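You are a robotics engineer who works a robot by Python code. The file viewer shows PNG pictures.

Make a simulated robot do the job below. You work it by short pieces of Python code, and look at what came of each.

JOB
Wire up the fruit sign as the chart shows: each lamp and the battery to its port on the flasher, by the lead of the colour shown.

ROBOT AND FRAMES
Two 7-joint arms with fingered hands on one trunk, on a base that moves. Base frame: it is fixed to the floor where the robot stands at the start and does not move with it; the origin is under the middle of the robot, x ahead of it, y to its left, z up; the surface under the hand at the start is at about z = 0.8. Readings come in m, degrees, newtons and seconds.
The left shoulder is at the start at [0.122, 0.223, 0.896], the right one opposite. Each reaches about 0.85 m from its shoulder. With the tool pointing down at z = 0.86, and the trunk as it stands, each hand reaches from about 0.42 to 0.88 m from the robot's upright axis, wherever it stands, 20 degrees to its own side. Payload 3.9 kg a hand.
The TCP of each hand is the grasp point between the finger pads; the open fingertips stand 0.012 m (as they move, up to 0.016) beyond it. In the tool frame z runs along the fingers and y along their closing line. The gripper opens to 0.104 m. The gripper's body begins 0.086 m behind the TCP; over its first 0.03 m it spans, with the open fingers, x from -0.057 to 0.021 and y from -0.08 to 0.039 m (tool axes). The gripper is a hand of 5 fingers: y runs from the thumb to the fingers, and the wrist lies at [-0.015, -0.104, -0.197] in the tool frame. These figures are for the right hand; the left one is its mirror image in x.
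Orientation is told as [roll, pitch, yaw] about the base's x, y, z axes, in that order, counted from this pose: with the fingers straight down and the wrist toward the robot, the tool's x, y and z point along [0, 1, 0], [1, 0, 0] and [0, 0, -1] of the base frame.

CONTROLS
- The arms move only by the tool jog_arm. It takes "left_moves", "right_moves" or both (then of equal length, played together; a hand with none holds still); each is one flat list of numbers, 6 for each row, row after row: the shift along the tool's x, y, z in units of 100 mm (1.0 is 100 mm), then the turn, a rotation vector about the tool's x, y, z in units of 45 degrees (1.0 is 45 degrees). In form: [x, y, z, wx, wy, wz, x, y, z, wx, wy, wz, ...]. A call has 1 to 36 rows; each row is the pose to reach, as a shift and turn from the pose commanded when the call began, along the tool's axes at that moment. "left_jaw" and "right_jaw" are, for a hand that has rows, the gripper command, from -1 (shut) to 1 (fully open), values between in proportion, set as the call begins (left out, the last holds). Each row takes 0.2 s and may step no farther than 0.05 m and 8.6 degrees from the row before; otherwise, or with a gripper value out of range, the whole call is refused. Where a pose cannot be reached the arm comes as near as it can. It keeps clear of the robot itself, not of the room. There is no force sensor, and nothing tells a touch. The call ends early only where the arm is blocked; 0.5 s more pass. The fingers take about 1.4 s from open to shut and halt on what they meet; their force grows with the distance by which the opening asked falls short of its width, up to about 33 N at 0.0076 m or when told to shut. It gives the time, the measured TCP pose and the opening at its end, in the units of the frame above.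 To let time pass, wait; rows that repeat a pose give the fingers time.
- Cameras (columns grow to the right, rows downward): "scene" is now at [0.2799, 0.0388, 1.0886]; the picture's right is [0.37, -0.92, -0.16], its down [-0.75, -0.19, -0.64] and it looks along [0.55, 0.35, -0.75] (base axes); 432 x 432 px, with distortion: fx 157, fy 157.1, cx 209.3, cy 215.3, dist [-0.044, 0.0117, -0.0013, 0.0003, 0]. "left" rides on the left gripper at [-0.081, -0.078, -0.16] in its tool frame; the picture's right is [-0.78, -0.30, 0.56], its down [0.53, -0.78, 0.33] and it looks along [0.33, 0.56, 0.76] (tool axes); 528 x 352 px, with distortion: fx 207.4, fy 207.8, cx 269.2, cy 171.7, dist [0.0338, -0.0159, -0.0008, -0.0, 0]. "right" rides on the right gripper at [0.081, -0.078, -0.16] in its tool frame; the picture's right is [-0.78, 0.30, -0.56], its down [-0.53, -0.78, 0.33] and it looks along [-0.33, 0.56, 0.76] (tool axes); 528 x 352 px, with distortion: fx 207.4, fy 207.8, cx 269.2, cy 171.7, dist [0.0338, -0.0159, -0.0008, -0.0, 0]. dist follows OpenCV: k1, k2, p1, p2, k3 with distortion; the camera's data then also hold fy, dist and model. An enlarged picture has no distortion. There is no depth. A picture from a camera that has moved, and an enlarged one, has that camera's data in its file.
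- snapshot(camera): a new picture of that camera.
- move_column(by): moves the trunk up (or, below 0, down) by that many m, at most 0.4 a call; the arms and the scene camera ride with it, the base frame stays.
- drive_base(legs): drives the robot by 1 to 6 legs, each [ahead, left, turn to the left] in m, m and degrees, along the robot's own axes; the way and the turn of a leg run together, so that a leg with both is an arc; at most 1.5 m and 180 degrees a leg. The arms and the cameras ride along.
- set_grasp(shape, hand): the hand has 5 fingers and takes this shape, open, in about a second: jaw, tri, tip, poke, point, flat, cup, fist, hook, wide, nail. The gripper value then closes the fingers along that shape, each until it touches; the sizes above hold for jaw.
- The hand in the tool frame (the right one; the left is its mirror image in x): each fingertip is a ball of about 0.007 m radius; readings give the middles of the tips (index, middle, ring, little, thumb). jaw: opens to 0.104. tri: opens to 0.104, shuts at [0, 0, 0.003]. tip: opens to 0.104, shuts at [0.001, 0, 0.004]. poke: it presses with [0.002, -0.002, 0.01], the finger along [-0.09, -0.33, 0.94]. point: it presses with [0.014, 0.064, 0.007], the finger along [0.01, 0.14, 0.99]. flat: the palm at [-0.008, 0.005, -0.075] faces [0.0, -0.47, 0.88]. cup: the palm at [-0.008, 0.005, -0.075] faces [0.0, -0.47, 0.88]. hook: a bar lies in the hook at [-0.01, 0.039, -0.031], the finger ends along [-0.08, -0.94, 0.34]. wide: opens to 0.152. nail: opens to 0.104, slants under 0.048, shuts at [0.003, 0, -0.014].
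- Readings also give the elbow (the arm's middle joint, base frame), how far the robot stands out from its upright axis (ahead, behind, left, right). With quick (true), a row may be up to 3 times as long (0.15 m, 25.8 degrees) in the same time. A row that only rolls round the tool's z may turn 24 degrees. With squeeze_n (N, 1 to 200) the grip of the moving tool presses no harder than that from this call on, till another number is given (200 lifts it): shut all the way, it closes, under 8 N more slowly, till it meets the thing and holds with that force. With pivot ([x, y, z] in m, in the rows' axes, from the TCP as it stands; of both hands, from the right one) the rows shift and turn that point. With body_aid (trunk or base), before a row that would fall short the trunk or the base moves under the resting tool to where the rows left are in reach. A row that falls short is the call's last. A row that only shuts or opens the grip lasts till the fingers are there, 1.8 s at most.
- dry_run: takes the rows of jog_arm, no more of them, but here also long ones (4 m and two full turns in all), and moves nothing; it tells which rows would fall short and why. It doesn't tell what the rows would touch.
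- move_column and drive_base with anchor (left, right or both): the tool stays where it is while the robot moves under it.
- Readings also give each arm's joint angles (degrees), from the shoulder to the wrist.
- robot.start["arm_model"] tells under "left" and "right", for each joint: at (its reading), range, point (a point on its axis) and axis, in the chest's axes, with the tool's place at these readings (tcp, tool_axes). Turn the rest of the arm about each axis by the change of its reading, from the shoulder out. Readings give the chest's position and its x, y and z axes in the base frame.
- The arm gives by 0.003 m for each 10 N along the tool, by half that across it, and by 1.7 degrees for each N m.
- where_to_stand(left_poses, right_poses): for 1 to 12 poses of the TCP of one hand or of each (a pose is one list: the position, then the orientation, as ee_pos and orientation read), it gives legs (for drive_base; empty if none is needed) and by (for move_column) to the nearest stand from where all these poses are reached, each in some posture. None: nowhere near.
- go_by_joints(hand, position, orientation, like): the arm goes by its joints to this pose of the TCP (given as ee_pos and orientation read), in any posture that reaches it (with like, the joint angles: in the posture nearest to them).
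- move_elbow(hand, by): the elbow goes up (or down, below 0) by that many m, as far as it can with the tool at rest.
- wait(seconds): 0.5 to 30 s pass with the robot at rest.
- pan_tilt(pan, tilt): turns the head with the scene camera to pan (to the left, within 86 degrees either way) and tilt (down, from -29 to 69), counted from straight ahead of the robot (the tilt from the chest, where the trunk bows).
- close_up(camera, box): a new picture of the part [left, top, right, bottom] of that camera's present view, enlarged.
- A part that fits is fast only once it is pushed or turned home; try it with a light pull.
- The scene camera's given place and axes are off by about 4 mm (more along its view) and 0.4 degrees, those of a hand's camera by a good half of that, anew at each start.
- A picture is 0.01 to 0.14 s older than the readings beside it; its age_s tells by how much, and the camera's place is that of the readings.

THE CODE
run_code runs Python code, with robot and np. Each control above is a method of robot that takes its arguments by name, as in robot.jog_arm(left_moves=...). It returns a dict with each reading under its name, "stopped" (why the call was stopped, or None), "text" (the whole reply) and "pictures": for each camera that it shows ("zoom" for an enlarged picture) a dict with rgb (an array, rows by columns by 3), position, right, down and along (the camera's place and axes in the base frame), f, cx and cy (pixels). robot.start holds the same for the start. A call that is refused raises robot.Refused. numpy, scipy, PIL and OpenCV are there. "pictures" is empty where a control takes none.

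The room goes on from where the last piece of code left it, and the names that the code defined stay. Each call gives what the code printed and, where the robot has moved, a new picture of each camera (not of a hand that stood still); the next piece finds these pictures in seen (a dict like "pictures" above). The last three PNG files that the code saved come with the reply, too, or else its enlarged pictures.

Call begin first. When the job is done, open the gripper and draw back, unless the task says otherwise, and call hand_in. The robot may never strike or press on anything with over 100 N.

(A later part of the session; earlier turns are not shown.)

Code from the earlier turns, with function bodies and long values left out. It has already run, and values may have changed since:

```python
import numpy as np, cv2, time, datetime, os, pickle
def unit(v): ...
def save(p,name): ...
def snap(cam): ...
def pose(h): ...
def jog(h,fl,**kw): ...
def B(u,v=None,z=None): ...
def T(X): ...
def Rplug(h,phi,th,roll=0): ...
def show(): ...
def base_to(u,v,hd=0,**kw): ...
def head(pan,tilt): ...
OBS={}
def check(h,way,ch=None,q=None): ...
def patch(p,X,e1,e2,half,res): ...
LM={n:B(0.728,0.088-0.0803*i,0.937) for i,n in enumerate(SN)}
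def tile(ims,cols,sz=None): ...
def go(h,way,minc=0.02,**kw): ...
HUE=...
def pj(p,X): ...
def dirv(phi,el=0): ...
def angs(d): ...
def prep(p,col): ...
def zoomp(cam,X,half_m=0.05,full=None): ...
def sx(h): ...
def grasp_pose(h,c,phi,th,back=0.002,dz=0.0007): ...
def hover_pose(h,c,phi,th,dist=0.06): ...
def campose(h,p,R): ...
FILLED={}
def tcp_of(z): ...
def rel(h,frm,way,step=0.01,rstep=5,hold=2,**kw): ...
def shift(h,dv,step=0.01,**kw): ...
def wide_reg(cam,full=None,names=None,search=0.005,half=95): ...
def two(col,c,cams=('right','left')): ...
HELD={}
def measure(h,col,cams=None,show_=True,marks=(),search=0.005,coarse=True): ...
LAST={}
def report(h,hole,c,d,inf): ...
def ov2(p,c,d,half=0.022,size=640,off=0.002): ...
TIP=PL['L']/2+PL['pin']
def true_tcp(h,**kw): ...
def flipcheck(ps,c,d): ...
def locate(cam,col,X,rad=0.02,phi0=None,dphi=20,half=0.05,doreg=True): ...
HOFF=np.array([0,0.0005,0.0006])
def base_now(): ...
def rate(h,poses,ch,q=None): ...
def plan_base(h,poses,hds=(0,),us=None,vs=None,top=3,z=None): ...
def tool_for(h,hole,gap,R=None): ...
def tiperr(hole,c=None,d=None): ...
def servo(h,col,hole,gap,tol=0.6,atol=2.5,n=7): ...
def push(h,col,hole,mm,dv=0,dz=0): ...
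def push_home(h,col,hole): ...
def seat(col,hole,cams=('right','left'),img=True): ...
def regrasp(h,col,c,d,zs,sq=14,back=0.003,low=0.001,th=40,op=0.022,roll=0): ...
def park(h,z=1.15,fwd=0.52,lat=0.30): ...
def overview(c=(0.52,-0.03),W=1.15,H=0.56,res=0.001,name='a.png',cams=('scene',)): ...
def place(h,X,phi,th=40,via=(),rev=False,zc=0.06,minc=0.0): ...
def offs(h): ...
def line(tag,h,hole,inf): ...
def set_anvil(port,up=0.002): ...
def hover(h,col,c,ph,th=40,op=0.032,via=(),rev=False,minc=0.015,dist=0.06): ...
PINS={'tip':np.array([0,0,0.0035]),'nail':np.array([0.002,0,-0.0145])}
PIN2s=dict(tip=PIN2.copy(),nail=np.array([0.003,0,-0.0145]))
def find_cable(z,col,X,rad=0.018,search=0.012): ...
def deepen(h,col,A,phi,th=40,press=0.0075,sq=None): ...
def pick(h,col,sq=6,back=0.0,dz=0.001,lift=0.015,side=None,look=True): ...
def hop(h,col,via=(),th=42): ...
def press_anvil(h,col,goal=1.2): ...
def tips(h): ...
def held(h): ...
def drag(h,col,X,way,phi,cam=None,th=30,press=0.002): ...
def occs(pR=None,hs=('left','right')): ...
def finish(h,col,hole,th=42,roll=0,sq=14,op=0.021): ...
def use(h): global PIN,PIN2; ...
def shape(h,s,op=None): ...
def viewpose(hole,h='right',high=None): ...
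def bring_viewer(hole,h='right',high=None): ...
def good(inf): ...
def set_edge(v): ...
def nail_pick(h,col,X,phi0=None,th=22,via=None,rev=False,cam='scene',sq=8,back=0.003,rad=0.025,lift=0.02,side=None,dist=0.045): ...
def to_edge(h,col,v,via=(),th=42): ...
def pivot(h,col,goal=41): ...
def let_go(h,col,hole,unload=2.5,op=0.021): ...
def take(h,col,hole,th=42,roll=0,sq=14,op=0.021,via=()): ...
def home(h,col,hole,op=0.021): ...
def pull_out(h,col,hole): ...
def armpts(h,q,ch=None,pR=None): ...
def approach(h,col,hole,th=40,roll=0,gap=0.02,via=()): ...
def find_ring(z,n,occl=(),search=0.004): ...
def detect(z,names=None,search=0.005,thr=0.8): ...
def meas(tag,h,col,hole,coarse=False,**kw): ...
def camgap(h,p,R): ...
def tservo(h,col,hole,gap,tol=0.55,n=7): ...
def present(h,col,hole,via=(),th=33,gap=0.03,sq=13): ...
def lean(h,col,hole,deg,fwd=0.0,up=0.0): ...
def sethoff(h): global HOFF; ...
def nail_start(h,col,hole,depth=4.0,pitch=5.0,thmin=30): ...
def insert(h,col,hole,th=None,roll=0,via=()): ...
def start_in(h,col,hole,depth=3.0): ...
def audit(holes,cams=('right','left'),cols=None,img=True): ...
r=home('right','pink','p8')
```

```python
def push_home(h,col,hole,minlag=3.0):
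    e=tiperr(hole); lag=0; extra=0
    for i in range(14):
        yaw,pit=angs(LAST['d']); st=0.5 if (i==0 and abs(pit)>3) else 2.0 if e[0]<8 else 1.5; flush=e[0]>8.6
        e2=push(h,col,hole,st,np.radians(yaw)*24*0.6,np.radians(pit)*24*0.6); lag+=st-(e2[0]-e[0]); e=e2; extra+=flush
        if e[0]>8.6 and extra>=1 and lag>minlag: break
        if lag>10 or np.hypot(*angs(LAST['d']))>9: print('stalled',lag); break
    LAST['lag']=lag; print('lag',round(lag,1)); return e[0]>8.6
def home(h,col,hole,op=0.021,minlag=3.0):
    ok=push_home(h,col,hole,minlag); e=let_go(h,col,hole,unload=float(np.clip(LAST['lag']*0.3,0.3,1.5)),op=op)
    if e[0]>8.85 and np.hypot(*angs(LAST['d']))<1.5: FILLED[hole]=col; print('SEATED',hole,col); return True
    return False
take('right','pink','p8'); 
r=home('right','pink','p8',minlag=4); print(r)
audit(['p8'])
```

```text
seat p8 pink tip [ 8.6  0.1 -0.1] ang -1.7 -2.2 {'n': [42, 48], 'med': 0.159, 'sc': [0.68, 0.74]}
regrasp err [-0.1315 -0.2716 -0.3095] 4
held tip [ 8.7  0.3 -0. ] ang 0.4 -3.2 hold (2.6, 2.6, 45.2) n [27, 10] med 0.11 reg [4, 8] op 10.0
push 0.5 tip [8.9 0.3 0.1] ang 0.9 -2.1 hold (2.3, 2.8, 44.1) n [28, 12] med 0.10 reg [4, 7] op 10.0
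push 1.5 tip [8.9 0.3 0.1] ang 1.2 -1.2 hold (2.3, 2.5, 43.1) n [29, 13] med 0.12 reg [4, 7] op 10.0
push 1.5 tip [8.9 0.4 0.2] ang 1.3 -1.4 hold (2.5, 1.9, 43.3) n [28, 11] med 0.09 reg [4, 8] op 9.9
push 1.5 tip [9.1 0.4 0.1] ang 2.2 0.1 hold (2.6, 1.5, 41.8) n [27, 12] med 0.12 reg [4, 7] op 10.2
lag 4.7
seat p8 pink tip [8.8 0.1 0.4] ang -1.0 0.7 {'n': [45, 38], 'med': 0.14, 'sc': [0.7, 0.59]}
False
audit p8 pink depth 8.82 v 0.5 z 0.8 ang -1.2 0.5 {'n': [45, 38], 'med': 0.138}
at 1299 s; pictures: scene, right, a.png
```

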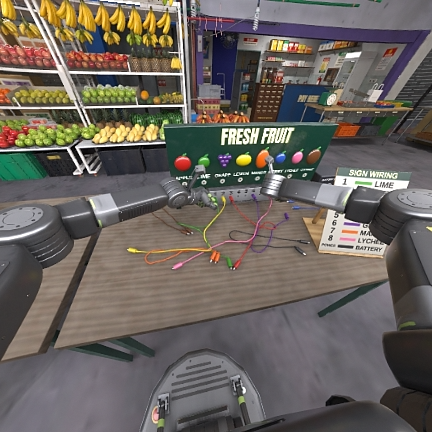

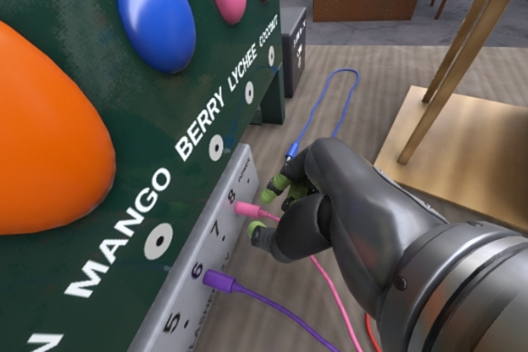

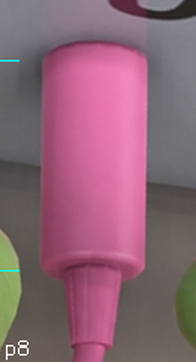

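```python
ims=[]
for cam in ('left','right'):
    full=snap(cam)
    for hole in ('p8','p6'):
        z=zoomp(cam,LM[hole]-dirv(0)*0.012,0.02,full); w=unit(z['position']-LM[hole]); e2=dirv(0); e1=unit(np.cross(e2,w)); e1=e1*np.sign(e1[2] if abs(e1[2])>0.5 else e1@B(0,1,0))
        im,g=patch(z,LM[hole]-e2*0.012,e2,-e1,0.024,0.0001); ims.append(im[90:-90])
save(tile(ims,2),'a.png')
print(audit(['p6','p8'],img=False))
```

```text
audit p6 purple depth 8.75 v 0.1 z 0.3 ang -1.4 -0.9 {'n': [48, 48], 'med': 0.098}
audit p8 pink depth 8.83 v 0.5 z 0.9 ang -1.1 0.6 {'n': [45, 38], 'med': 0.139}
{'p6': np.float64(8.74709092887833), 'p8': np.float64(8.829728121269284)}
at 1299 s; pictures: a.png
```

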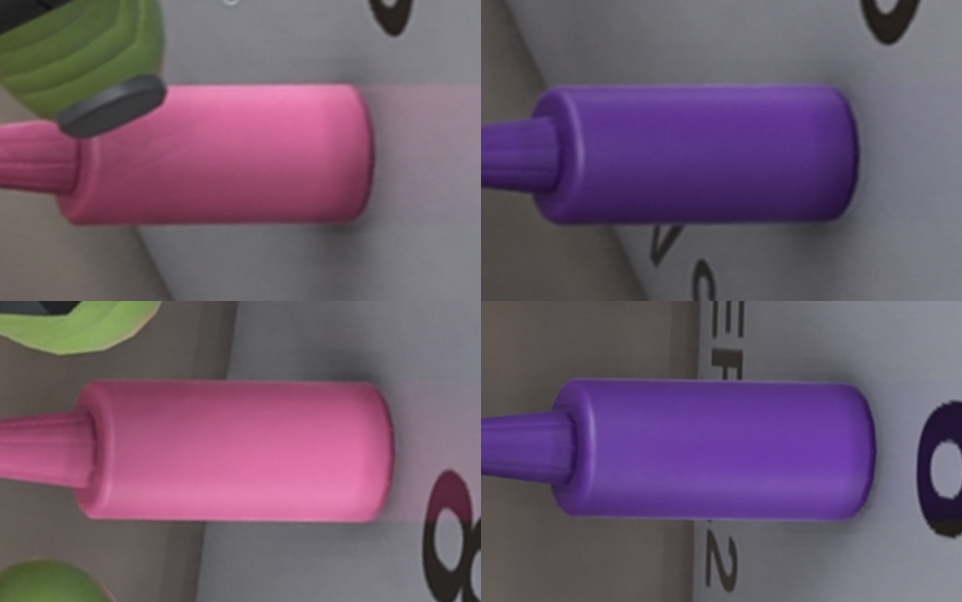

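```python
FILLED['p8']='pink'
shift('right',B(-0.03,0,0.03),0.015)
park('right'); park('left',z=1.17)
base_to(0.0,-0.05,0); head(0,50)
overview(c=(0.54,-0.1),W=1.2,H=0.62); show()
```

```text
left T [0.5193 0.2478 1.1697] o [-39.8, 0.3, 68.2] open 0.0241 q [137.3, 66.9, -91.7, 110.1, 78.0, -82.2, 102.0] elb [0.1632 0.4598 1.168 ]
right T [ 0.5204 -0.349   1.1505] o [40.1, -0.1, -22.0] open 0.02 q [135.5, 67.6, -92.8, 112.5, -103.9, 79.7, -76.2] elb [ 0.1585 -0.5705  1.1631]
base T [-0.005  -0.0521] -0.15000000000000213 chest [ 0.0081 -0.0518  1.0813] trav [-0.198, 0.193] t 1311.6
at 1312 s; pictures: scene, right, left, a.png
```

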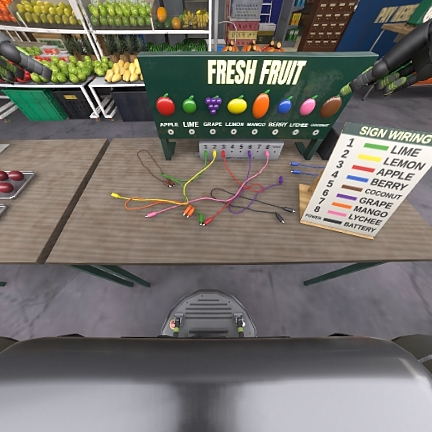

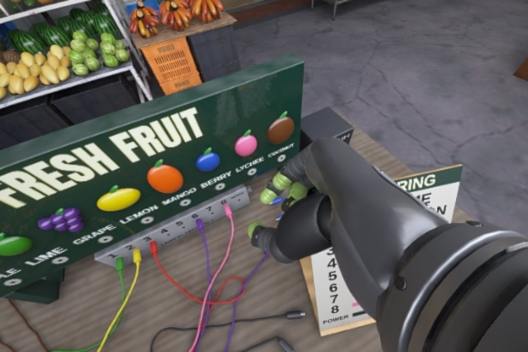

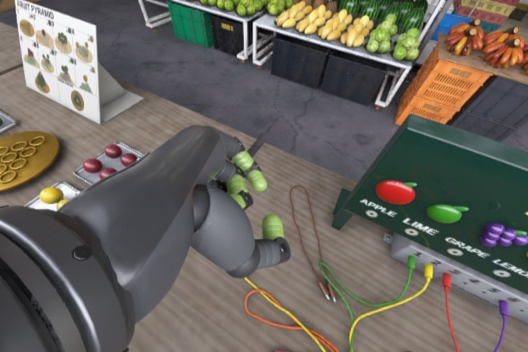

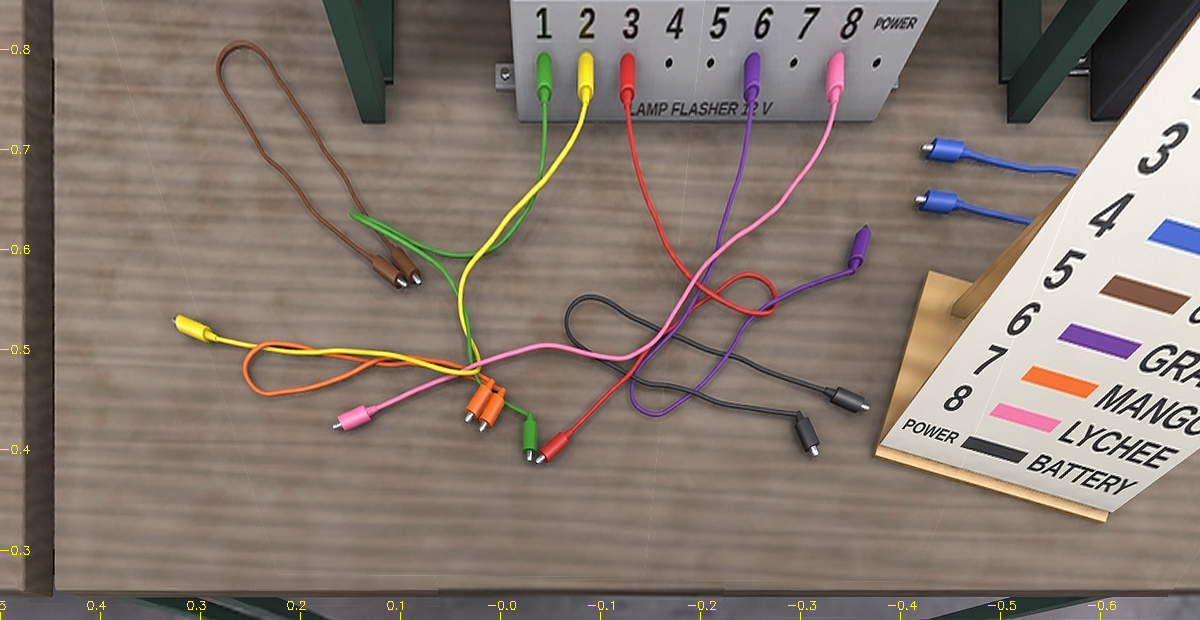

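```python
overview(c=(0.50,-0.21),W=0.36,H=0.26,res=0.00033,name='a.png')
overview(c=(0.52,0.11),W=0.40,H=0.28,res=0.00036,name='b.png');
```

```text
at 1312 s; pictures: a.png, b.png
```

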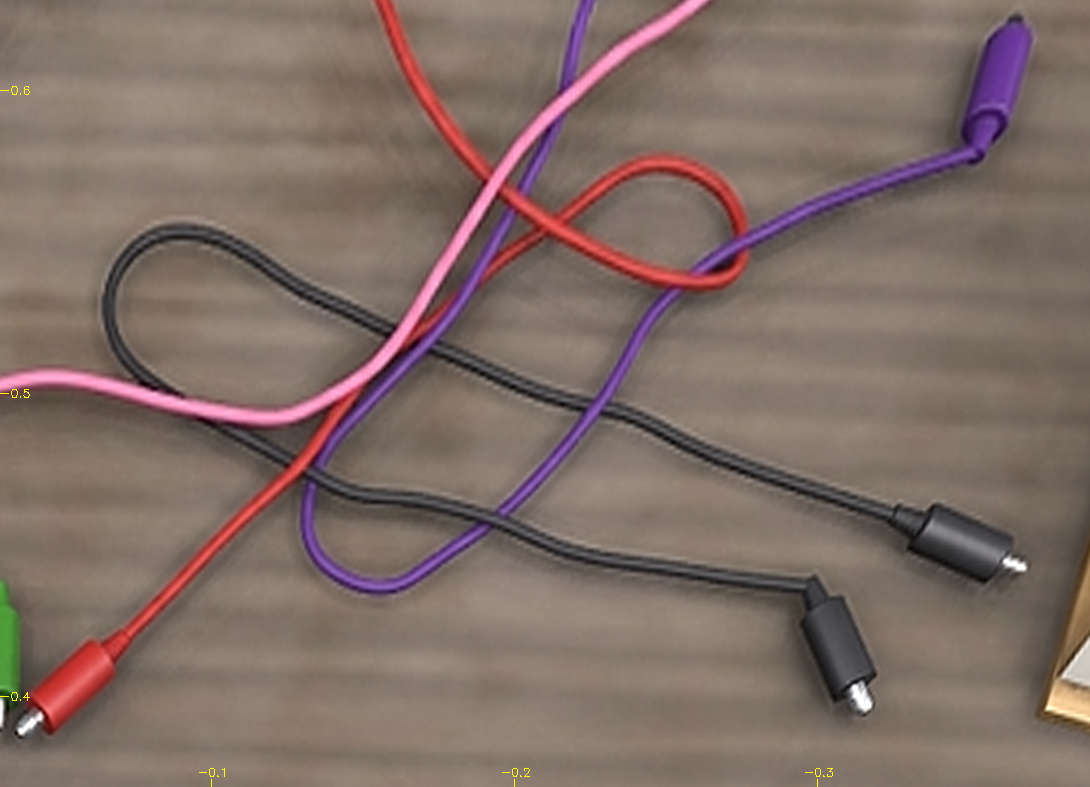

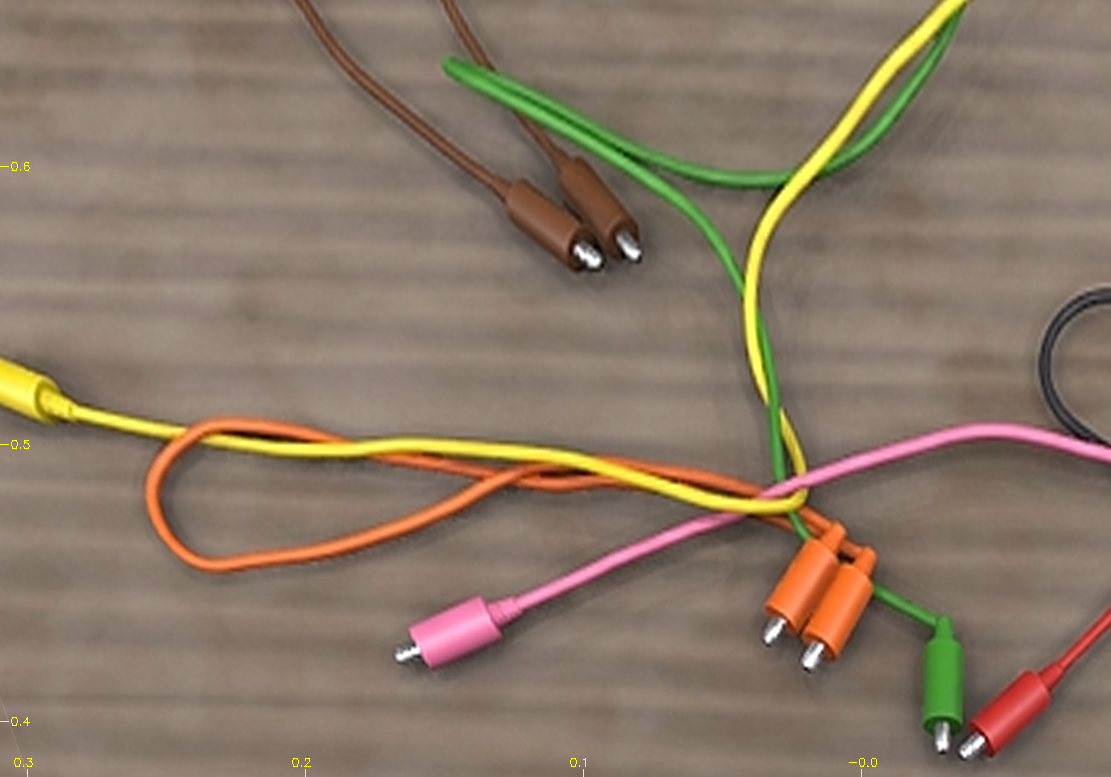

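```python
h='left'; X=B(0.615,0.158,0.803)
P=lambda X,z,R:(np.array([X[0],X[1],z])-R@PINS['tip'],R)
R=Rplug(h,-60,25)
print(plan_base(h,[P(X,0.88,R),P(X,0.808,R),P(X+B(-0.03,0.11,0),0.808,R)],us=[-0.02,-0.08],vs=[-0.12,-0.05,0.05]))
c=check(h,[P(X,0.95,R),P(X,0.88,R),P(X,0.81,R),P(X+B(-0.03,0.11,0),0.81,R)]); print(c)
```

```text
base (np.float64(2.55), (-0.005, -0.052, -0.2), 43, (0.139, 'fore', 'table'), array([ 97.,  51., -94., 101.,  51., -62., 100.]))
  base (np.float64(2.39), (-0.02, -0.05, 0.0), 45, (0.139, 'fore', 'table'), array([ 97.,  49., -93.,  97.,  52., -60.,  98.]))
  base (np.float64(2.36), (-0.02, -0.12, 0.0), 43, (0.139, 'fore', 'table'), array([ 97.,  57., -93.,  95.,  57., -55.,  89.]))
(-0.005, -0.052, -0.2)
((0.055, 'palm', 'table'), np.float64(0.0), 33, array([ 88.,  66., -95., 101.,  49., -46.,  92.]))
at 1312 s; pictures: none, as the robot has not moved
```

```python
shape('left','tip')
drag('left','brown',X,[(-0.012,0.04),(-0.03,0.115)],-60,cam='scene',th=25,press=0.0055)
shift('left',B(-0.03,0.08,0.12),0.03)
overview(c=(0.6,0.18),W=0.40,H=0.34,res=0.0005);
```

```text
cable [0.6153 0.1577 0.8023] 50.535204394150625 (np.float64(0.0030945831197245802), np.float64(0.02469116545985421))
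at 1331 s; pictures: scene, left, a.png
```

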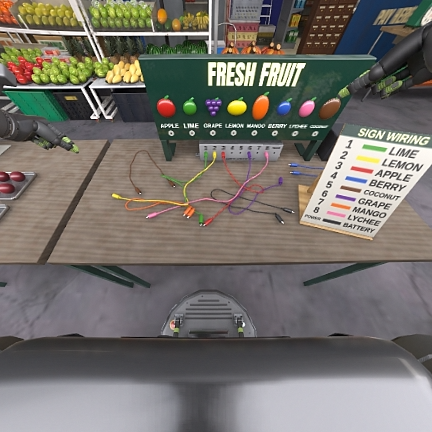

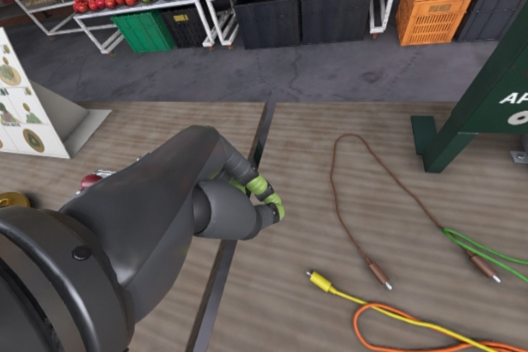

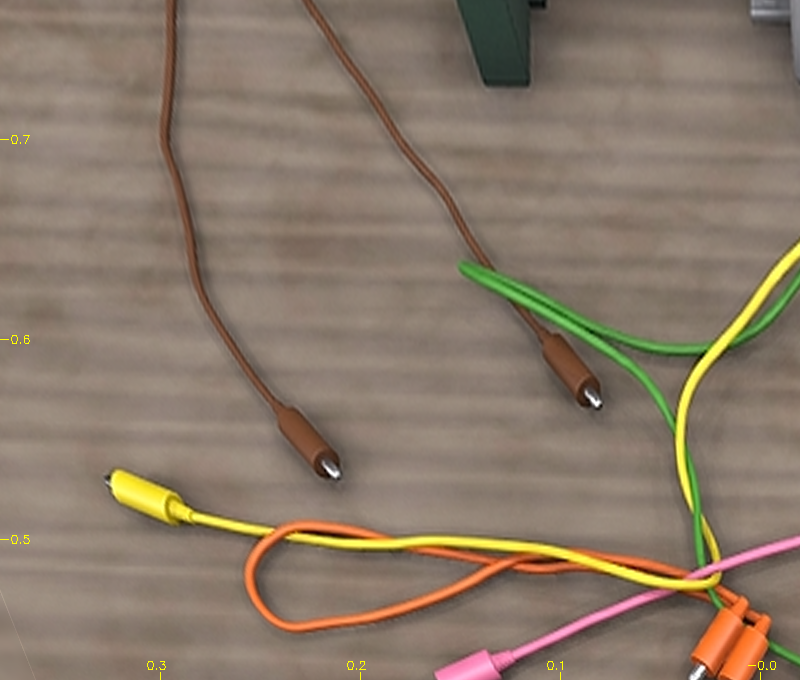

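```python
h='left'; X=B(0.548,0.226,0.807)
c,d,z,inf=locate('scene','brown',X,0.02,doreg=False); ph=angs(d)[0]
z2=prep(zoomp('left',X,0.05),'brown')
def maskim(z,sz=330): 
    a=cv2.resize(z['rgb'],(sz,sz*z['rgb'].shape[0]//z['rgb'].shape[1])); m=cv2.resize((z['M']*255).astype(np.uint8),a.shape[1::-1]); return np.hstack([a,np.dstack([m]*3)])
def hsv_at(z,X,r=3):
    u,v=pj(z,X).round().astype(int); f=z['rgb'][v-r:v+r+1,u-r:u+r+1].astype(np.float32)/255; return cv2.cvtColor(f,cv2.COLOR_RGB2HSV).reshape(-1,3).mean(0).round(2)
for zz in (z,z2): print([hsv_at(zz,c+dirv(ph+90)*t+[0,0,0.002]) for t in (-0.014,-0.005,0,0.005,0.014)])
save(tile([maskim(z),maskim(z2)],1),'a.png')
print(plan_base(h,[hover_pose(h,c,ph,23),grasp_pose(h,c,ph,23)],hds=(0,-20),us=[-0.02,-0.08],vs=[-0.12,-0.05,0.05,0.15,0.25]))
```

```text
locate scene brown [0.5467 0.2244] -139.1 {'n': [38], 'med': 0.116, 'sc': [0.56], 'blob': 1, 'reg': 0}
[array([26.8 ,  0.19,  0.52], dtype=float32), array([20.53,  0.51,  0.47], dtype=float32), array([21.6 ,  0.59,  0.49], dtype=float32), array([22.85,  0.53,  0.41], dtype=float32), array([27.69,  0.21,  0.45], dtype=float32)]
[array([21.32,  0.14,  0.52], dtype=float32), array([17.84,  0.41,  0.52], dtype=float32), array([14.45,  0.33,  0.57], dtype=float32), array([21.11,  0.49,  0.38], dtype=float32), array([18.76,  0.16,  0.52], dtype=float32)]
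  base (np.float64(2.55), (-0.005, -0.052, -0.2), 27, (0.136, 'upper', 'table'), array([ 86.,  55., -77.,  64., 123., -75., -38.]))
  base (np.float64(2.39), (-0.02, -0.05, 0.0), 23, (0.134, 'upper', 'table'), array([ 86.,  51., -76.,  59., 122., -77., -39.]))
  base (np.float64(2.35), (-0.02, 0.05, 0.0), 31, (0.127, 'upper', 'table'), array([ 85.,  47., -76.,  71., 117., -68., -25.]))
(-0.005, -0.052, -0.2)
at 1331 s; pictures: a.png
```

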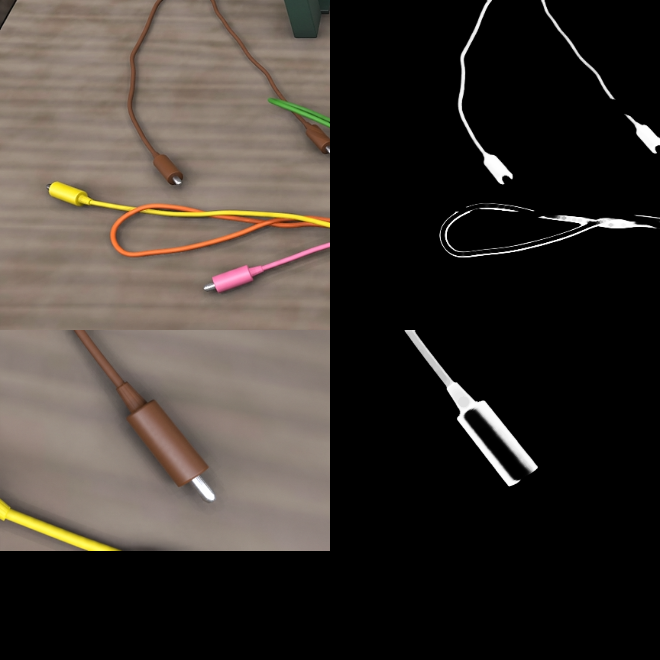

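```python
HUE['brown']=(17,15,0.29,0.08,0.78)
h='left'; base_to(-0.02,0.0,0)
p,R=pose(h); go(h,[(B(0.55,0.3,1.0),Rplug(h,-90,23))]); shape(h,'nail',0.028)
c,d,z,inf=locate('scene','brown',X,0.02,doreg=False); ph=angs(d)[0]
ok=nail_pick(h,'brown',c,th=23,via=[(c+B(0,0.03,0.15),Rplug(h,ph,23))])
jog(h,[0]*18,jaw=-1,squeeze_n=12); print(ok,held(h),tips(h)); show()
```

```text
locate scene brown [0.5468 0.2243] -138.1 {'n': [40], 'med': 0.225, 'sc': [0.56], 'blob': 1, 'reg': 0}
locate scene brown [0.5465 0.2241] -138.6 {'n': [40], 'med': 0.256, 'sc': [0.56], 'blob': 1, 'reg': 0}
locate left brown [0.544  0.2264] -138.9 {'n': [50], 'med': 0.083, 'sc': [0.8], 'blob': 1, 'reg': 0}
locate left brown [0.5448 0.2249] -139.7 {'n': [34], 'med': 0.055, 'sc': [0.51], 'blob': 1, 'reg': 0}
picked 0.0085 [ -4.4   9.6 -13.5  -2.4 -13.7 -14.3]
True True [ -2.7  10.2 -14.1  -2.4 -13.7 -14.3]
left T [0.5445 0.2252 0.812 ] o [-22.8, 0.0, -25.7] open 0.0083 q [87.5, 49.2, -90.2, 70.7, 126.1, -58.9, -33.3] elb [0.2579 0.4571 1.0414]
right T [ 0.5041 -0.2961  1.1519] o [40.0, -0.1, -22.0] open 0.02 q [135.1, 67.8, -93.1, 112.9, -104.3, 79.4, -75.9] elb [ 0.1416 -0.5178  1.1693]
base T [-0.0187  0.0024] -0.15000000000000213 chest [-0.0079  0.0005  1.0851] trav [-0.201, 0.19] t 1348.5
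at 1349 s; pictures: scene, right, left, a.png
```

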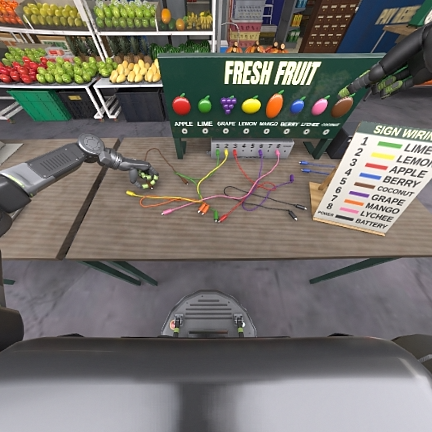

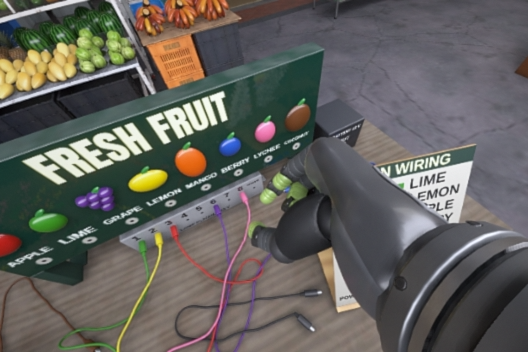

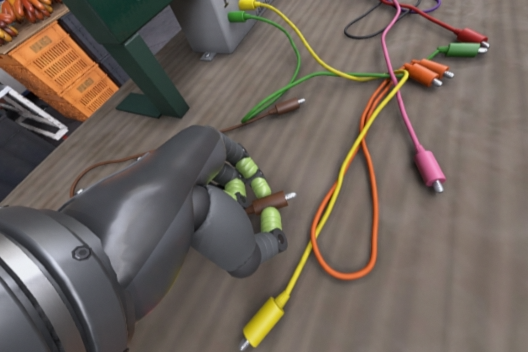

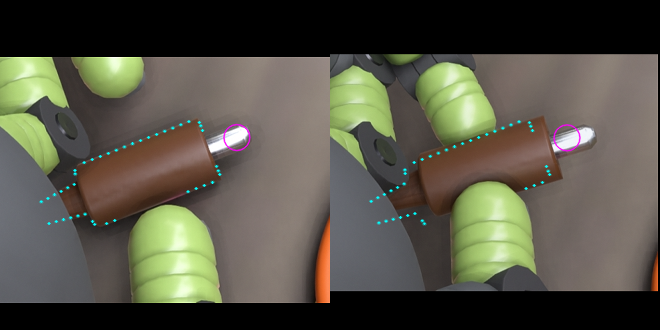

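```python
h='left'; use(h); sethoff(h); ct,dt=HELD[h]; R=Rplug(h,0,33); p=LM['lime']-dirv(0)*0.03-R@(ct+dt*TIP)
via=[(B(0.55,0.22,0.93),Rplug(h,-139,23)),(B(0.56,0.12,0.96),Rplug(h,-60,28)),(B(0.60,0.0,0.97),Rplug(h,-10,33))]
print(check(h,via+[(p,R)])); vp=viewpose('lime',h); print(check('right',[(vp[0]+B(-0.05,-0.03,0.1),vp[1]),vp]))
print(plan_base(h,[(p,R)],us=[-0.02],vs=[-0.2,-0.12,-0.05]))
```

```text
((0.025, 'cam', 'lamps'), np.float64(0.0), 5, array([ 98., -16., -95.,  30.,  48., -97., 146.]))
((0.025, 'palm', 'mango'), np.float64(0.0), 18, array([ 106.,   41.,  -80.,   51.,  -66.,   71., -154.]))
  base (np.float64(2.2), (-0.02, -0.2, 0.0), 20, (0.102, 'fore', 'lamps'), array([101.,  20., -98.,  68.,  49., -95., 148.]))
  base (np.float64(2.16), (-0.02, -0.12, 0.0), 18, (0.102, 'fore', 'lamps'), array([ 102.,    8., -100.,   59.,   52.,  -97.,  151.]))
  base (np.float64(2.09), (-0.02, -0.05, 0.0), 16, (0.102, 'fore', 'lamps'), array([ 101.,   -4., -100.,   46.,   54.,  -97.,  150.]))
(-0.02, -0.2, 0.0)
at 1349 s; pictures: none, as the robot has not moved
```

```python
go(h,[(B(0.55,0.22,0.93),Rplug(h,-139,23)),(B(0.56,0.14,0.96),Rplug(h,-60,28))],step=0.015,rstep=4); print(held(h))
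base_to(-0.02,-0.13,0,anchor='left'); print(held(h))
present(h,'brown','lime',via=[(B(0.60,-0.02,0.97),Rplug(h,-10,33))])
```

```text
True
True
first tip [-26.6  -0.3   3.8] ang 0.6 16.5 hold (-1.7, 5.0, 16.7) n [35, 21] med 0.10 reg [1, 3] op 8.1
second tip [-26.7  -0.2   4. ] ang 0.1 17.7 hold (-2.0, 4.9, 15.4) n [35, 20] med 0.10 reg [1, 3] op 8.1
at 1368 s; pictures: scene, right, left, a.png
```

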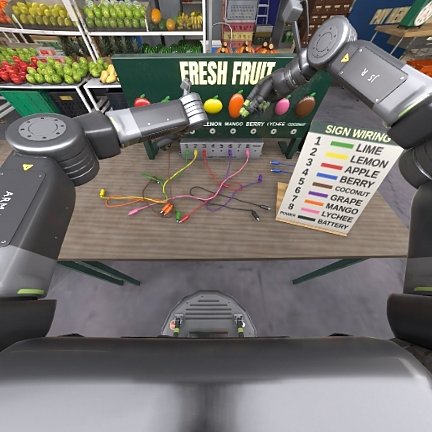

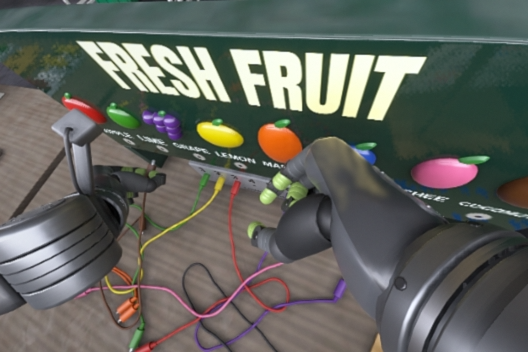

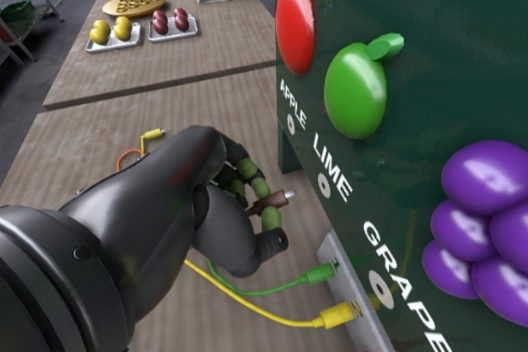

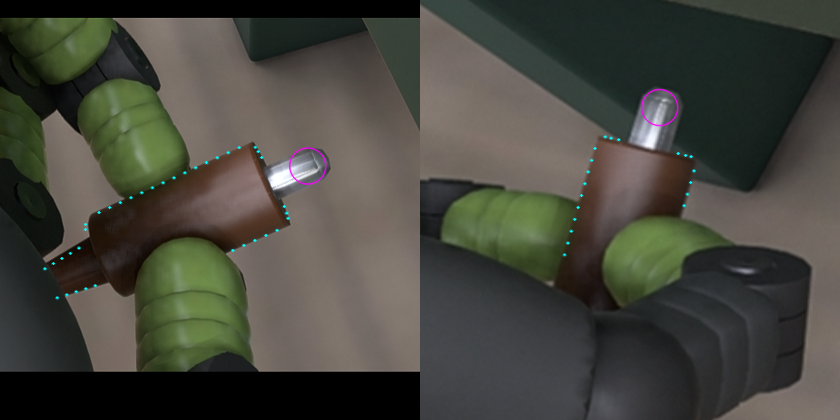

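```python
ct,dt=HELD[h]
for th in (22,24,26,28,29.5,31):
    R=Rplug(h,0,th); p=LM['lime']+B(HOFF)-dirv(0)*0.007-R@(ct+dt*TIP); print(th,round(camgap(h,p,R),4),np.round(angs(R@dt),1), T(campose(h,p,R)[0]))
for yw in (5,10):
    R=Rplug(h,yw,26); p=LM['lime']+B(HOFF)-dirv(0)*0.007-R@(ct+dt*TIP); print(yw,round(camgap(h,p,R),4))
    R=Rplug(h,-yw,26); p=LM['lime']+B(HOFF)-dirv(0)*0.007-R@(ct+dt*TIP); print(-yw,round(camgap(h,p,R),4))
```

```text
22 0.0165 [0.  6.6] [ 0.7139 -0.068   1.0987]
24 0.022 [0.  8.6] [ 0.7082 -0.068   1.0983]
26 0.0275 [ 0.  10.6] [ 0.7026 -0.068   1.0976]
28 0.0329 [ 0.  12.6] [ 0.6969 -0.068   1.0968]
29.5 0.0369 [ 0.  14.1] [ 0.6927 -0.068   1.096 ]
31 0.041 [ 0.  15.6] [ 0.6885 -0.068   1.0951]
5 0.0206
-5 0.0341
10 0.0137
-10 0.0406
at 1368 s; pictures: none, as the robot has not moved
```

```python
def nail_start(h,col,hole,depth=4.0,thmin=29.5,maxup=9,yaw=1.5):
    use(h); s=sx(h)[0]; ct,dt=HELD[h]; ra=offs(h)[2]; th=max(thmin,ra+2); assert th-ra<maxup,'plug leans too little'
    R=Rplug(h,0,th); yw=angs(R@dt)[0]; R=Rplug(h,float(np.clip(-yw+s*yaw,-8,8)),th)
    p=LM[hole]+B(HOFF)-dirv(0)*0.007-R@(ct+dt*TIP); cg=camgap(h,p,R); print('lean',th,'camera gap at start',round(cg,4)); assert hole in('apple','batt') or cg>0.031
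    rel(h,LAST['cur'],[(p,R)],step=0.008,rstep=3); meas('near',h,col,hole)
    assert tservo(h,col,hole,0.0014),'servo'
    e=tiperr(hole); tot=0
    for i in range(9):
        yw,pit=angs(LAST['d']); cv,cz=(-0.5*e[1],-0.5*e[2]) if e[0]<0.8 else (np.radians(yw)*5,np.radians(pit)*6)
        e=push(h,col,hole,1.7,cv,cz); tot+=1.7
        if e[0]>depth or offs(h)[0]<-7.0 or offs(h)[1]<-2.5 or (tot>5 and e[0]<0.8) or (hole not in('apple','batt') and camgap(h,*LAST['cur'])<0.0205): break
    print('camera gap',round(camgap(h,*LAST['cur']),4)); return e[0]>3.4
r=nail_start(h,'brown','lime',thmin=27.5,maxup=13,yaw=2.5); print(r)
```

```text
lean 27.5 camera gap at start 0.0349
near tip [-8.8 -1.3 -0.2] ang -4.8 11.6 hold (-1.8, 4.8, 15.7) n [32, 18] med 0.11 reg [2, 4] op 8.1
servo tip [-1.2  0.8 -0.6] ang -3.9 10.5 hold (-1.5, 4.9, 16.9) n [32, 18] med 0.12 reg [2, 4] op 8.1
servo tip [-1.3  0.6 -0.4] ang -4.0 10.4 hold (-1.2, 4.9, 17.0) n [31, 18] med 0.11 reg [2, 4] op 8.1
servo tip [-1.3  0.5 -0.3] ang -4.7 11.3 hold (-1.4, 4.8, 16.1) n [32, 18] med 0.12 reg [2, 4] op 8.1
push 1.7 tip [-0.3  0.2 -0.3] ang -2.7 9.4 hold (-2.2, 4.6, 18.0) n [31, 16] med 0.08 reg [2, 4] op 8.1
push 1.7 tip [ 0.8  0.8 -1. ] ang -3.7 9.4 hold (-1.6, 4.5, 18.1) n [34, 18] med 0.12 reg [2, 4] op 7.4
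push 1.7 tip [ 1.9  0.6 -1.1] ang -3.7 9.2 hold (-1.1, 4.1, 18.3) n [31, 16] med 0.06 reg [2, 4] op 7.6
push 1.7 tip [ 2.2  0.3 -0.6] ang -4.2 7.7 hold (-1.7, 3.5, 19.8) n [32, 13] med 0.07 reg [2, 4] op 7.7
push 1.7 tip [ 2.9  0.9 -1.3] ang -2.4 5.0 hold (-1.4, 2.7, 22.4) n [32, 11] med 0.11 reg [2, 4] op 7.6
push 1.7 tip [ 4.   0.5 -1.2] ang -0.4 1.7 hold (-0.8, 2.6, 25.7) n [31, 11] med 0.12 reg [2, 4] op 7.6
camera gap 0.0216
True
at 1380 s; pictures: scene, left, a.png
```

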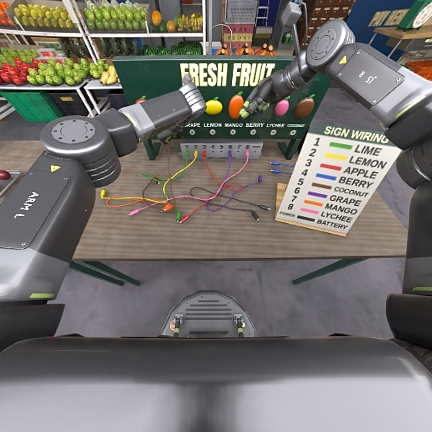

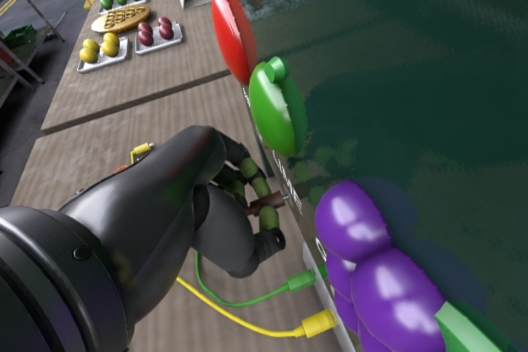

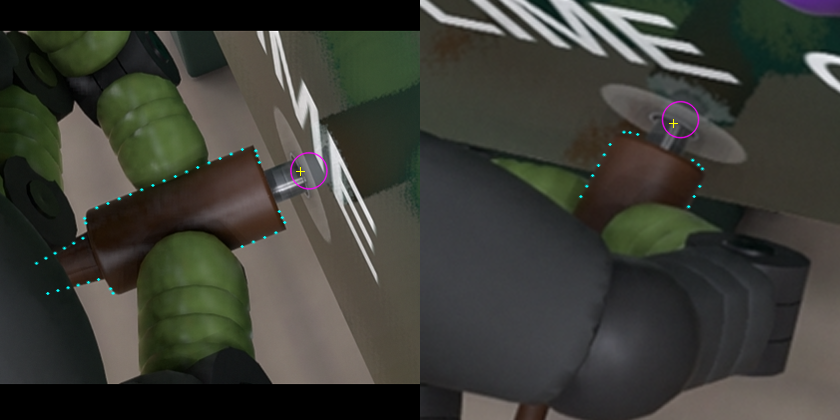

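```python
e=let_go('left','brown','lime',unload=2.0,op=0.024); print(e)
assert e[0]>2.5
shift('left',B(-0.06,0.0,0.04),0.02); park('left',z=1.17); park('right')
R=Rplug('right',0,42); 
ps=[(LM[n]-dirv(0)*0.024-R@PIN2s['tip'],R) for n in ('lime','p5')]
print(plan_base('right',ps,us=[-0.02,0.0],vs=[0.1,0.2,0.25,0.3,0.35]))
```

```text
seat lime brown tip [ 4.5  0.3 -0.5] ang -1.4 5.4 {'n': [48, 26], 'med': 0.066, 'sc': [0.75, 0.37]}
[ 4.4792  0.3147 -0.4595]
  base (np.float64(2.28), (0.0, 0.1, 0.0), 23, (0.102, 'fore', 'lamps'), array([ 108.,    1., -114.,   59., -120.,   91.,  -16.]))
  base (np.float64(2.23), (-0.02, 0.2, 0.0), 27, (0.102, 'fore', 'lamps'), array([ 109.,   14., -114.,   65., -124.,   85.,  -20.]))
  base (np.float64(2.23), (0.0, 0.2, 0.0), 25, (0.102, 'fore', 'lamps'), array([ 110.,   16., -115.,   72., -124.,   88.,  -17.]))
(0.0, 0.1, 0.0)
at 1399 s; pictures: scene, right, left, a.png
```

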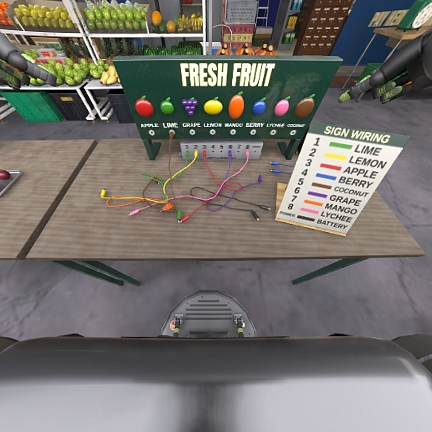

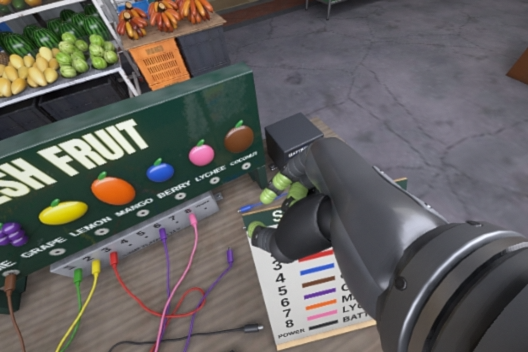

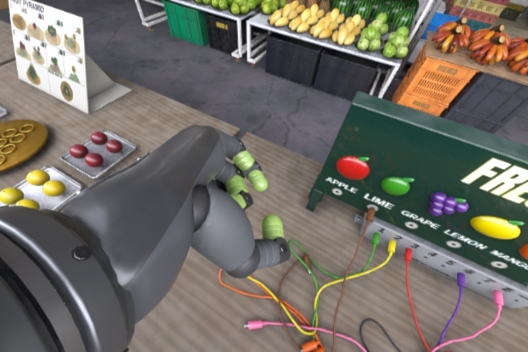

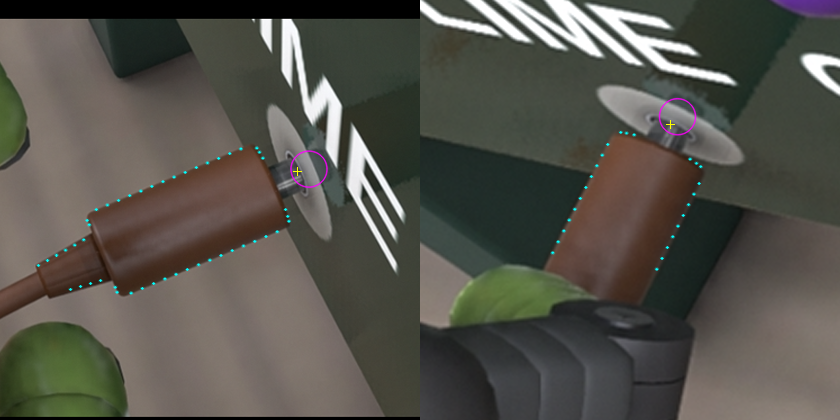

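```python
base_to(-0.02,0.22,0); head(-15,40); sethoff('right'); use('right')
take('right','brown','lime',via=[(B(0.58,0.0,1.08),Rplug('right',20,42))]); print(offs('right'))
pull_out('right','brown','lime'); print(offs('right'))
```

```text
seat lime brown tip [ 4.3 -0.   0. ] ang -0.3 5.9 {'n': [44, 50], 'med': 0.079, 'sc': [0.69, 0.77]}
regrasp err [-0.1795  0.7945  0.0098] 3
held tip [4.3 0.1 0.5] ang 0.6 3.9 hold (3.1, 3.0, 37.8) n [30, 13] med 0.09 reg [5, 5] op 7.0
(3.1, 3.0, 37.8)
out tip [-17.8   1.7   4. ] ang 2.5 5.4 hold (2.8, 3.0, 36.4) n [30, 14] med 0.09 reg [6, 5] op 7.0
(2.8, 3.0, 36.4)
at 1420 s; pictures: scene, right, left, a.png
```

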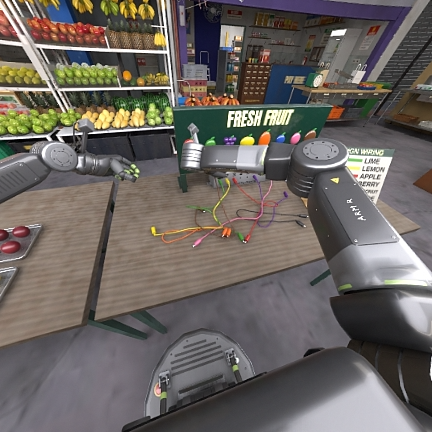

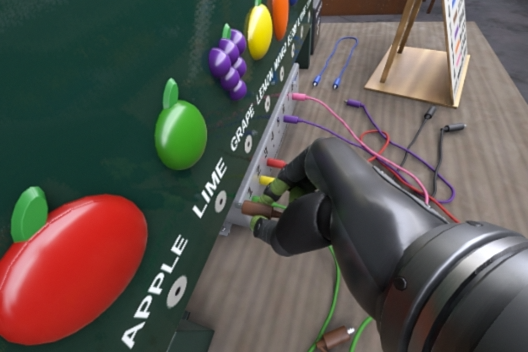

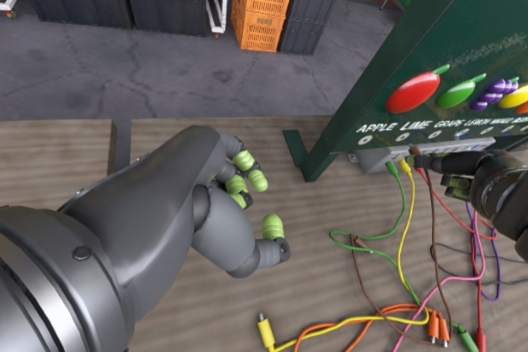

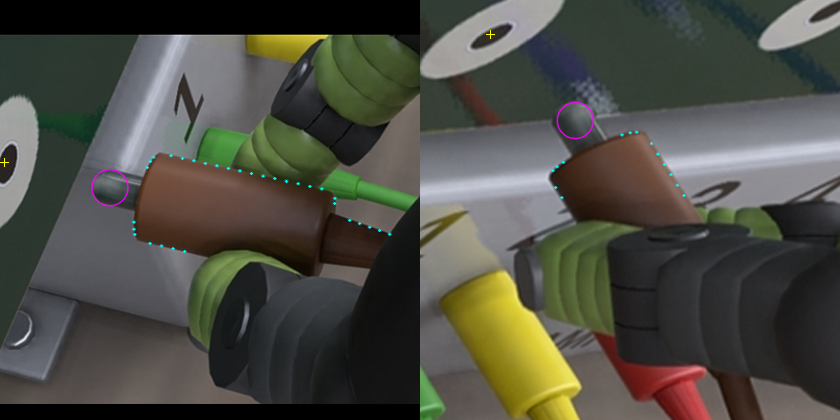

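```python
h='right'; th=40; tp=tool_for(h,'p5',0.012,Rplug(h,0,th)); p,R=pose(h)
go(h,[(p+B(-0.025,0,0),R),(tp[0]+B(-0.025,0,0.075),tp[1])],step=0.015,rstep=4,minc=0.005); print(held(h))
r=insert(h,'brown','p5',th=th); print(r)
```

```text
True
first tip [-10.9   0.8   2.8] ang 0.1 1.9 hold (2.8, 3.4, 34.7) n [31, 12] med 0.08 reg [7, 10] op 6.1
second tip [-10.9   0.9   2.7] ang 0.1 1.4 hold (2.9, 3.4, 35.2) n [31, 12] med 0.07 reg [7, 10] op 6.1
servo tip [-7.  -0.8 -0.6] ang -0.7 -0.3 hold (3.4, 3.1, 36.9) n [30, 13] med 0.06 reg [7, 10] op 6.1
servo tip [-1.1  0.4  0.8] ang 0.1 1.4 hold (3.7, 3.3, 35.2) n [30, 13] med 0.09 reg [7, 10] op 6.1
servo tip [-0.7 -0.2  0.4] ang -0.8 1.9 hold (3.2, 3.6, 34.7) n [31, 13] med 0.07 reg [7, 10] op 6.2
push 1.8 tip [0.5 0.1 0.1] ang -1.2 0.4 hold (3.8, 3.0, 36.2) n [31, 14] med 0.05 reg [5, 7] op 6.2
push 1.8 tip [1.2 0.2 0.1] ang -1.1 1.8 hold (3.6, 2.9, 34.8) n [31, 14] med 0.08 reg [5, 7] op 6.2
push 1.8 tip [2. 0. 0.] ang -0.0 1.6 hold (3.3, 2.6, 35.0) n [30, 14] med 0.09 reg [5, 7] op 6.2
push 1.8 tip [3.4 0.1 0.1] ang 0.4 1.3 hold (3.4, 2.3, 35.1) n [29, 12] med 0.07 reg [5, 7] op 6.2
push 2.0 tip [3.9 0.2 0.1] ang 0.2 0.9 hold (3.5, 1.9, 35.5) n [29, 13] med 0.09 reg [5, 7] op 6.2
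push 2.0 tip [ 4.6  0.  -0.1] ang -0.1 0.6 hold (3.5, 1.7, 35.7) n [28, 13] med 0.07 reg [5, 4] op 6.2
push 2.0 tip [ 8.3 -0.1 -0.1] ang -0.1 1.2 hold (3.5, 1.8, 35.1) n [27, 13] med 0.06 reg [5, 4] op 6.2
push 1.5 tip [ 8.9 -0.3 -0.3] ang -0.3 0.3 hold (3.6, 1.8, 36.1) n [26, 12] med 0.05 reg [5, 4] op 6.2
push 1.5 tip [ 9.2  0.1 -0. ] ang 1.0 1.2 hold (3.2, 1.5, 35.1) n [27, 13] med 0.07 reg [5, 4] op 6.2
lag 3.2
seat p5 brown tip [ 9.3 -0.2 -0.3] ang 0.1 0.4 {'n': [47, 40], 'med': 0.042, 'sc': [0.73, 0.63]}
SEATED p5 brown
True
at 1459 s; pictures: scene, right, left, a.png
```

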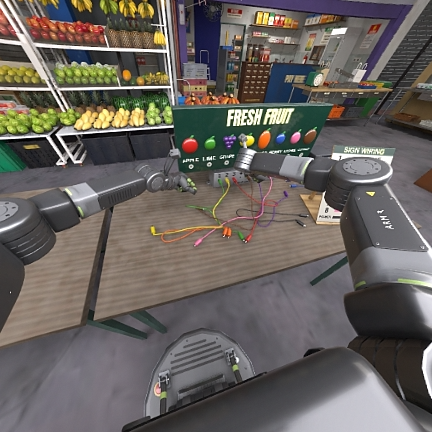

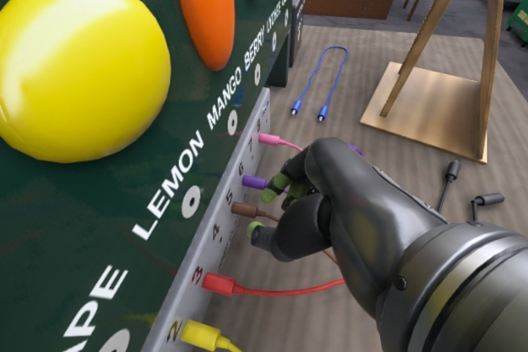

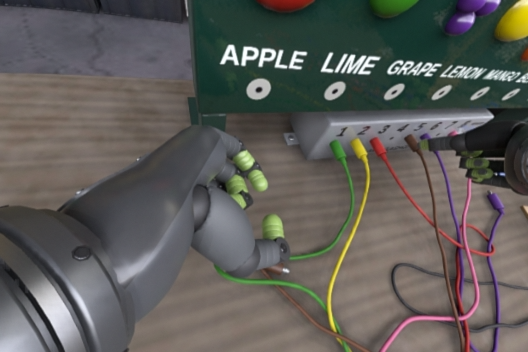

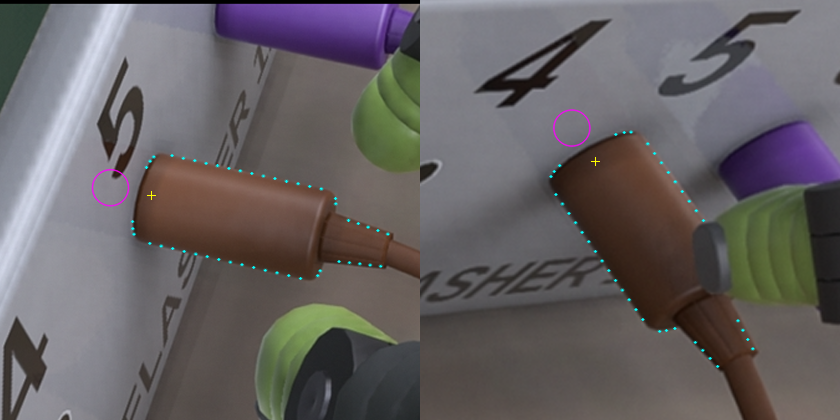

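```python
shift('right',B(-0.03,0,0.03),0.015); park('right'); park('left',z=1.17)
base_to(-0.02,-0.2,0); head(-15,45)
overview(c=(0.58,-0.36),W=0.6,H=0.44,res=0.0006)
cs=[]
for X in (B(0.70,-0.44,0.807),B(0.645,-0.44,0.807)):
    c,d,z,inf=locate('scene','blue',X,0.02,doreg=False); cs.append((c,angs(d)[0]))
h='left'; use(h)
for c,ph in cs:
    for th in (10,23):
        for dph in (0,15):
            p,R=grasp_pose(h,c,ph-180+dph,th); out=[]
            for n,x,r in [('wrist',[-0.015,-0.104,-0.197],0.05),('wrist2',[-0.015,-0.07,-0.155],0.045),('palm',[-0.017,-0.02,-0.10],0.042),('cam',[0.081,-0.078,-0.16],0.025)]:
                x=T(p+R@(np.array(x)*sx(h))); out.append(min((round(float((E[:,:3]@x+E[:,3]).max()-r),3),n,o) for o,E in OBS.items() if o!='table'))
            print(T(c)[:2],th,dph,sorted(out)[:3])
```

```text
locate scene blue [ 0.6973 -0.4434] 81.6 {'n': [48], 'med': 0.132, 'sc': [0.76], 'blob': 1, 'reg': 0}
locate scene blue [ 0.6459 -0.4365] 81.6 {'n': [48], 'med': 0.127, 'sc': [0.76], 'blob': 1, 'reg': 0}
[ 0.6973 -0.4434] 10 0 [(0.002, 'wrist', 'chart'), (0.003, 'palm', 'sign'), (0.012, 'wrist2', 'chart')]
[ 0.6973 -0.4434] 10 15 [(-0.028, 'wrist', 'chart'), (0.006, 'wrist2', 'chart'), (0.013, 'palm', 'sign')]
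[ 0.6973 -0.4434] 23 0 [(0.001, 'palm', 'sign'), (0.024, 'wrist2', 'lamps'), (0.035, 'cam', 'chart')]
[ 0.6973 -0.4434] 23 15 [(0.007, 'wrist', 'chart'), (0.01, 'wrist2', 'chart'), (0.015, 'palm', 'sign')]
[ 0.6459 -0.4365] 10 0 [(-0.012, 'cam', 'chart'), (-0.006, 'wrist', 'chart'), (-0.004, 'wrist2', 'chart')]
[ 0.6459 -0.4365] 10 15 [(-0.036, 'wrist', 'chart'), (-0.024, 'wrist2', 'chart'), (0.001, 'palm', 'chart')]
[ 0.6459 -0.4365] 23 0 [(-0.016, 'cam', 'chart'), (0.015, 'palm', 'chart'), (0.025, 'wrist2', 'chart')]
[ 0.6459 -0.4365] 23 15 [(-0.007, 'cam', 'chart'), (-0.0, 'wrist', 'chart'), (0.003, 'wrist2', 'chart')]
at 1473 s; pictures: scene, right, left, a.png
```

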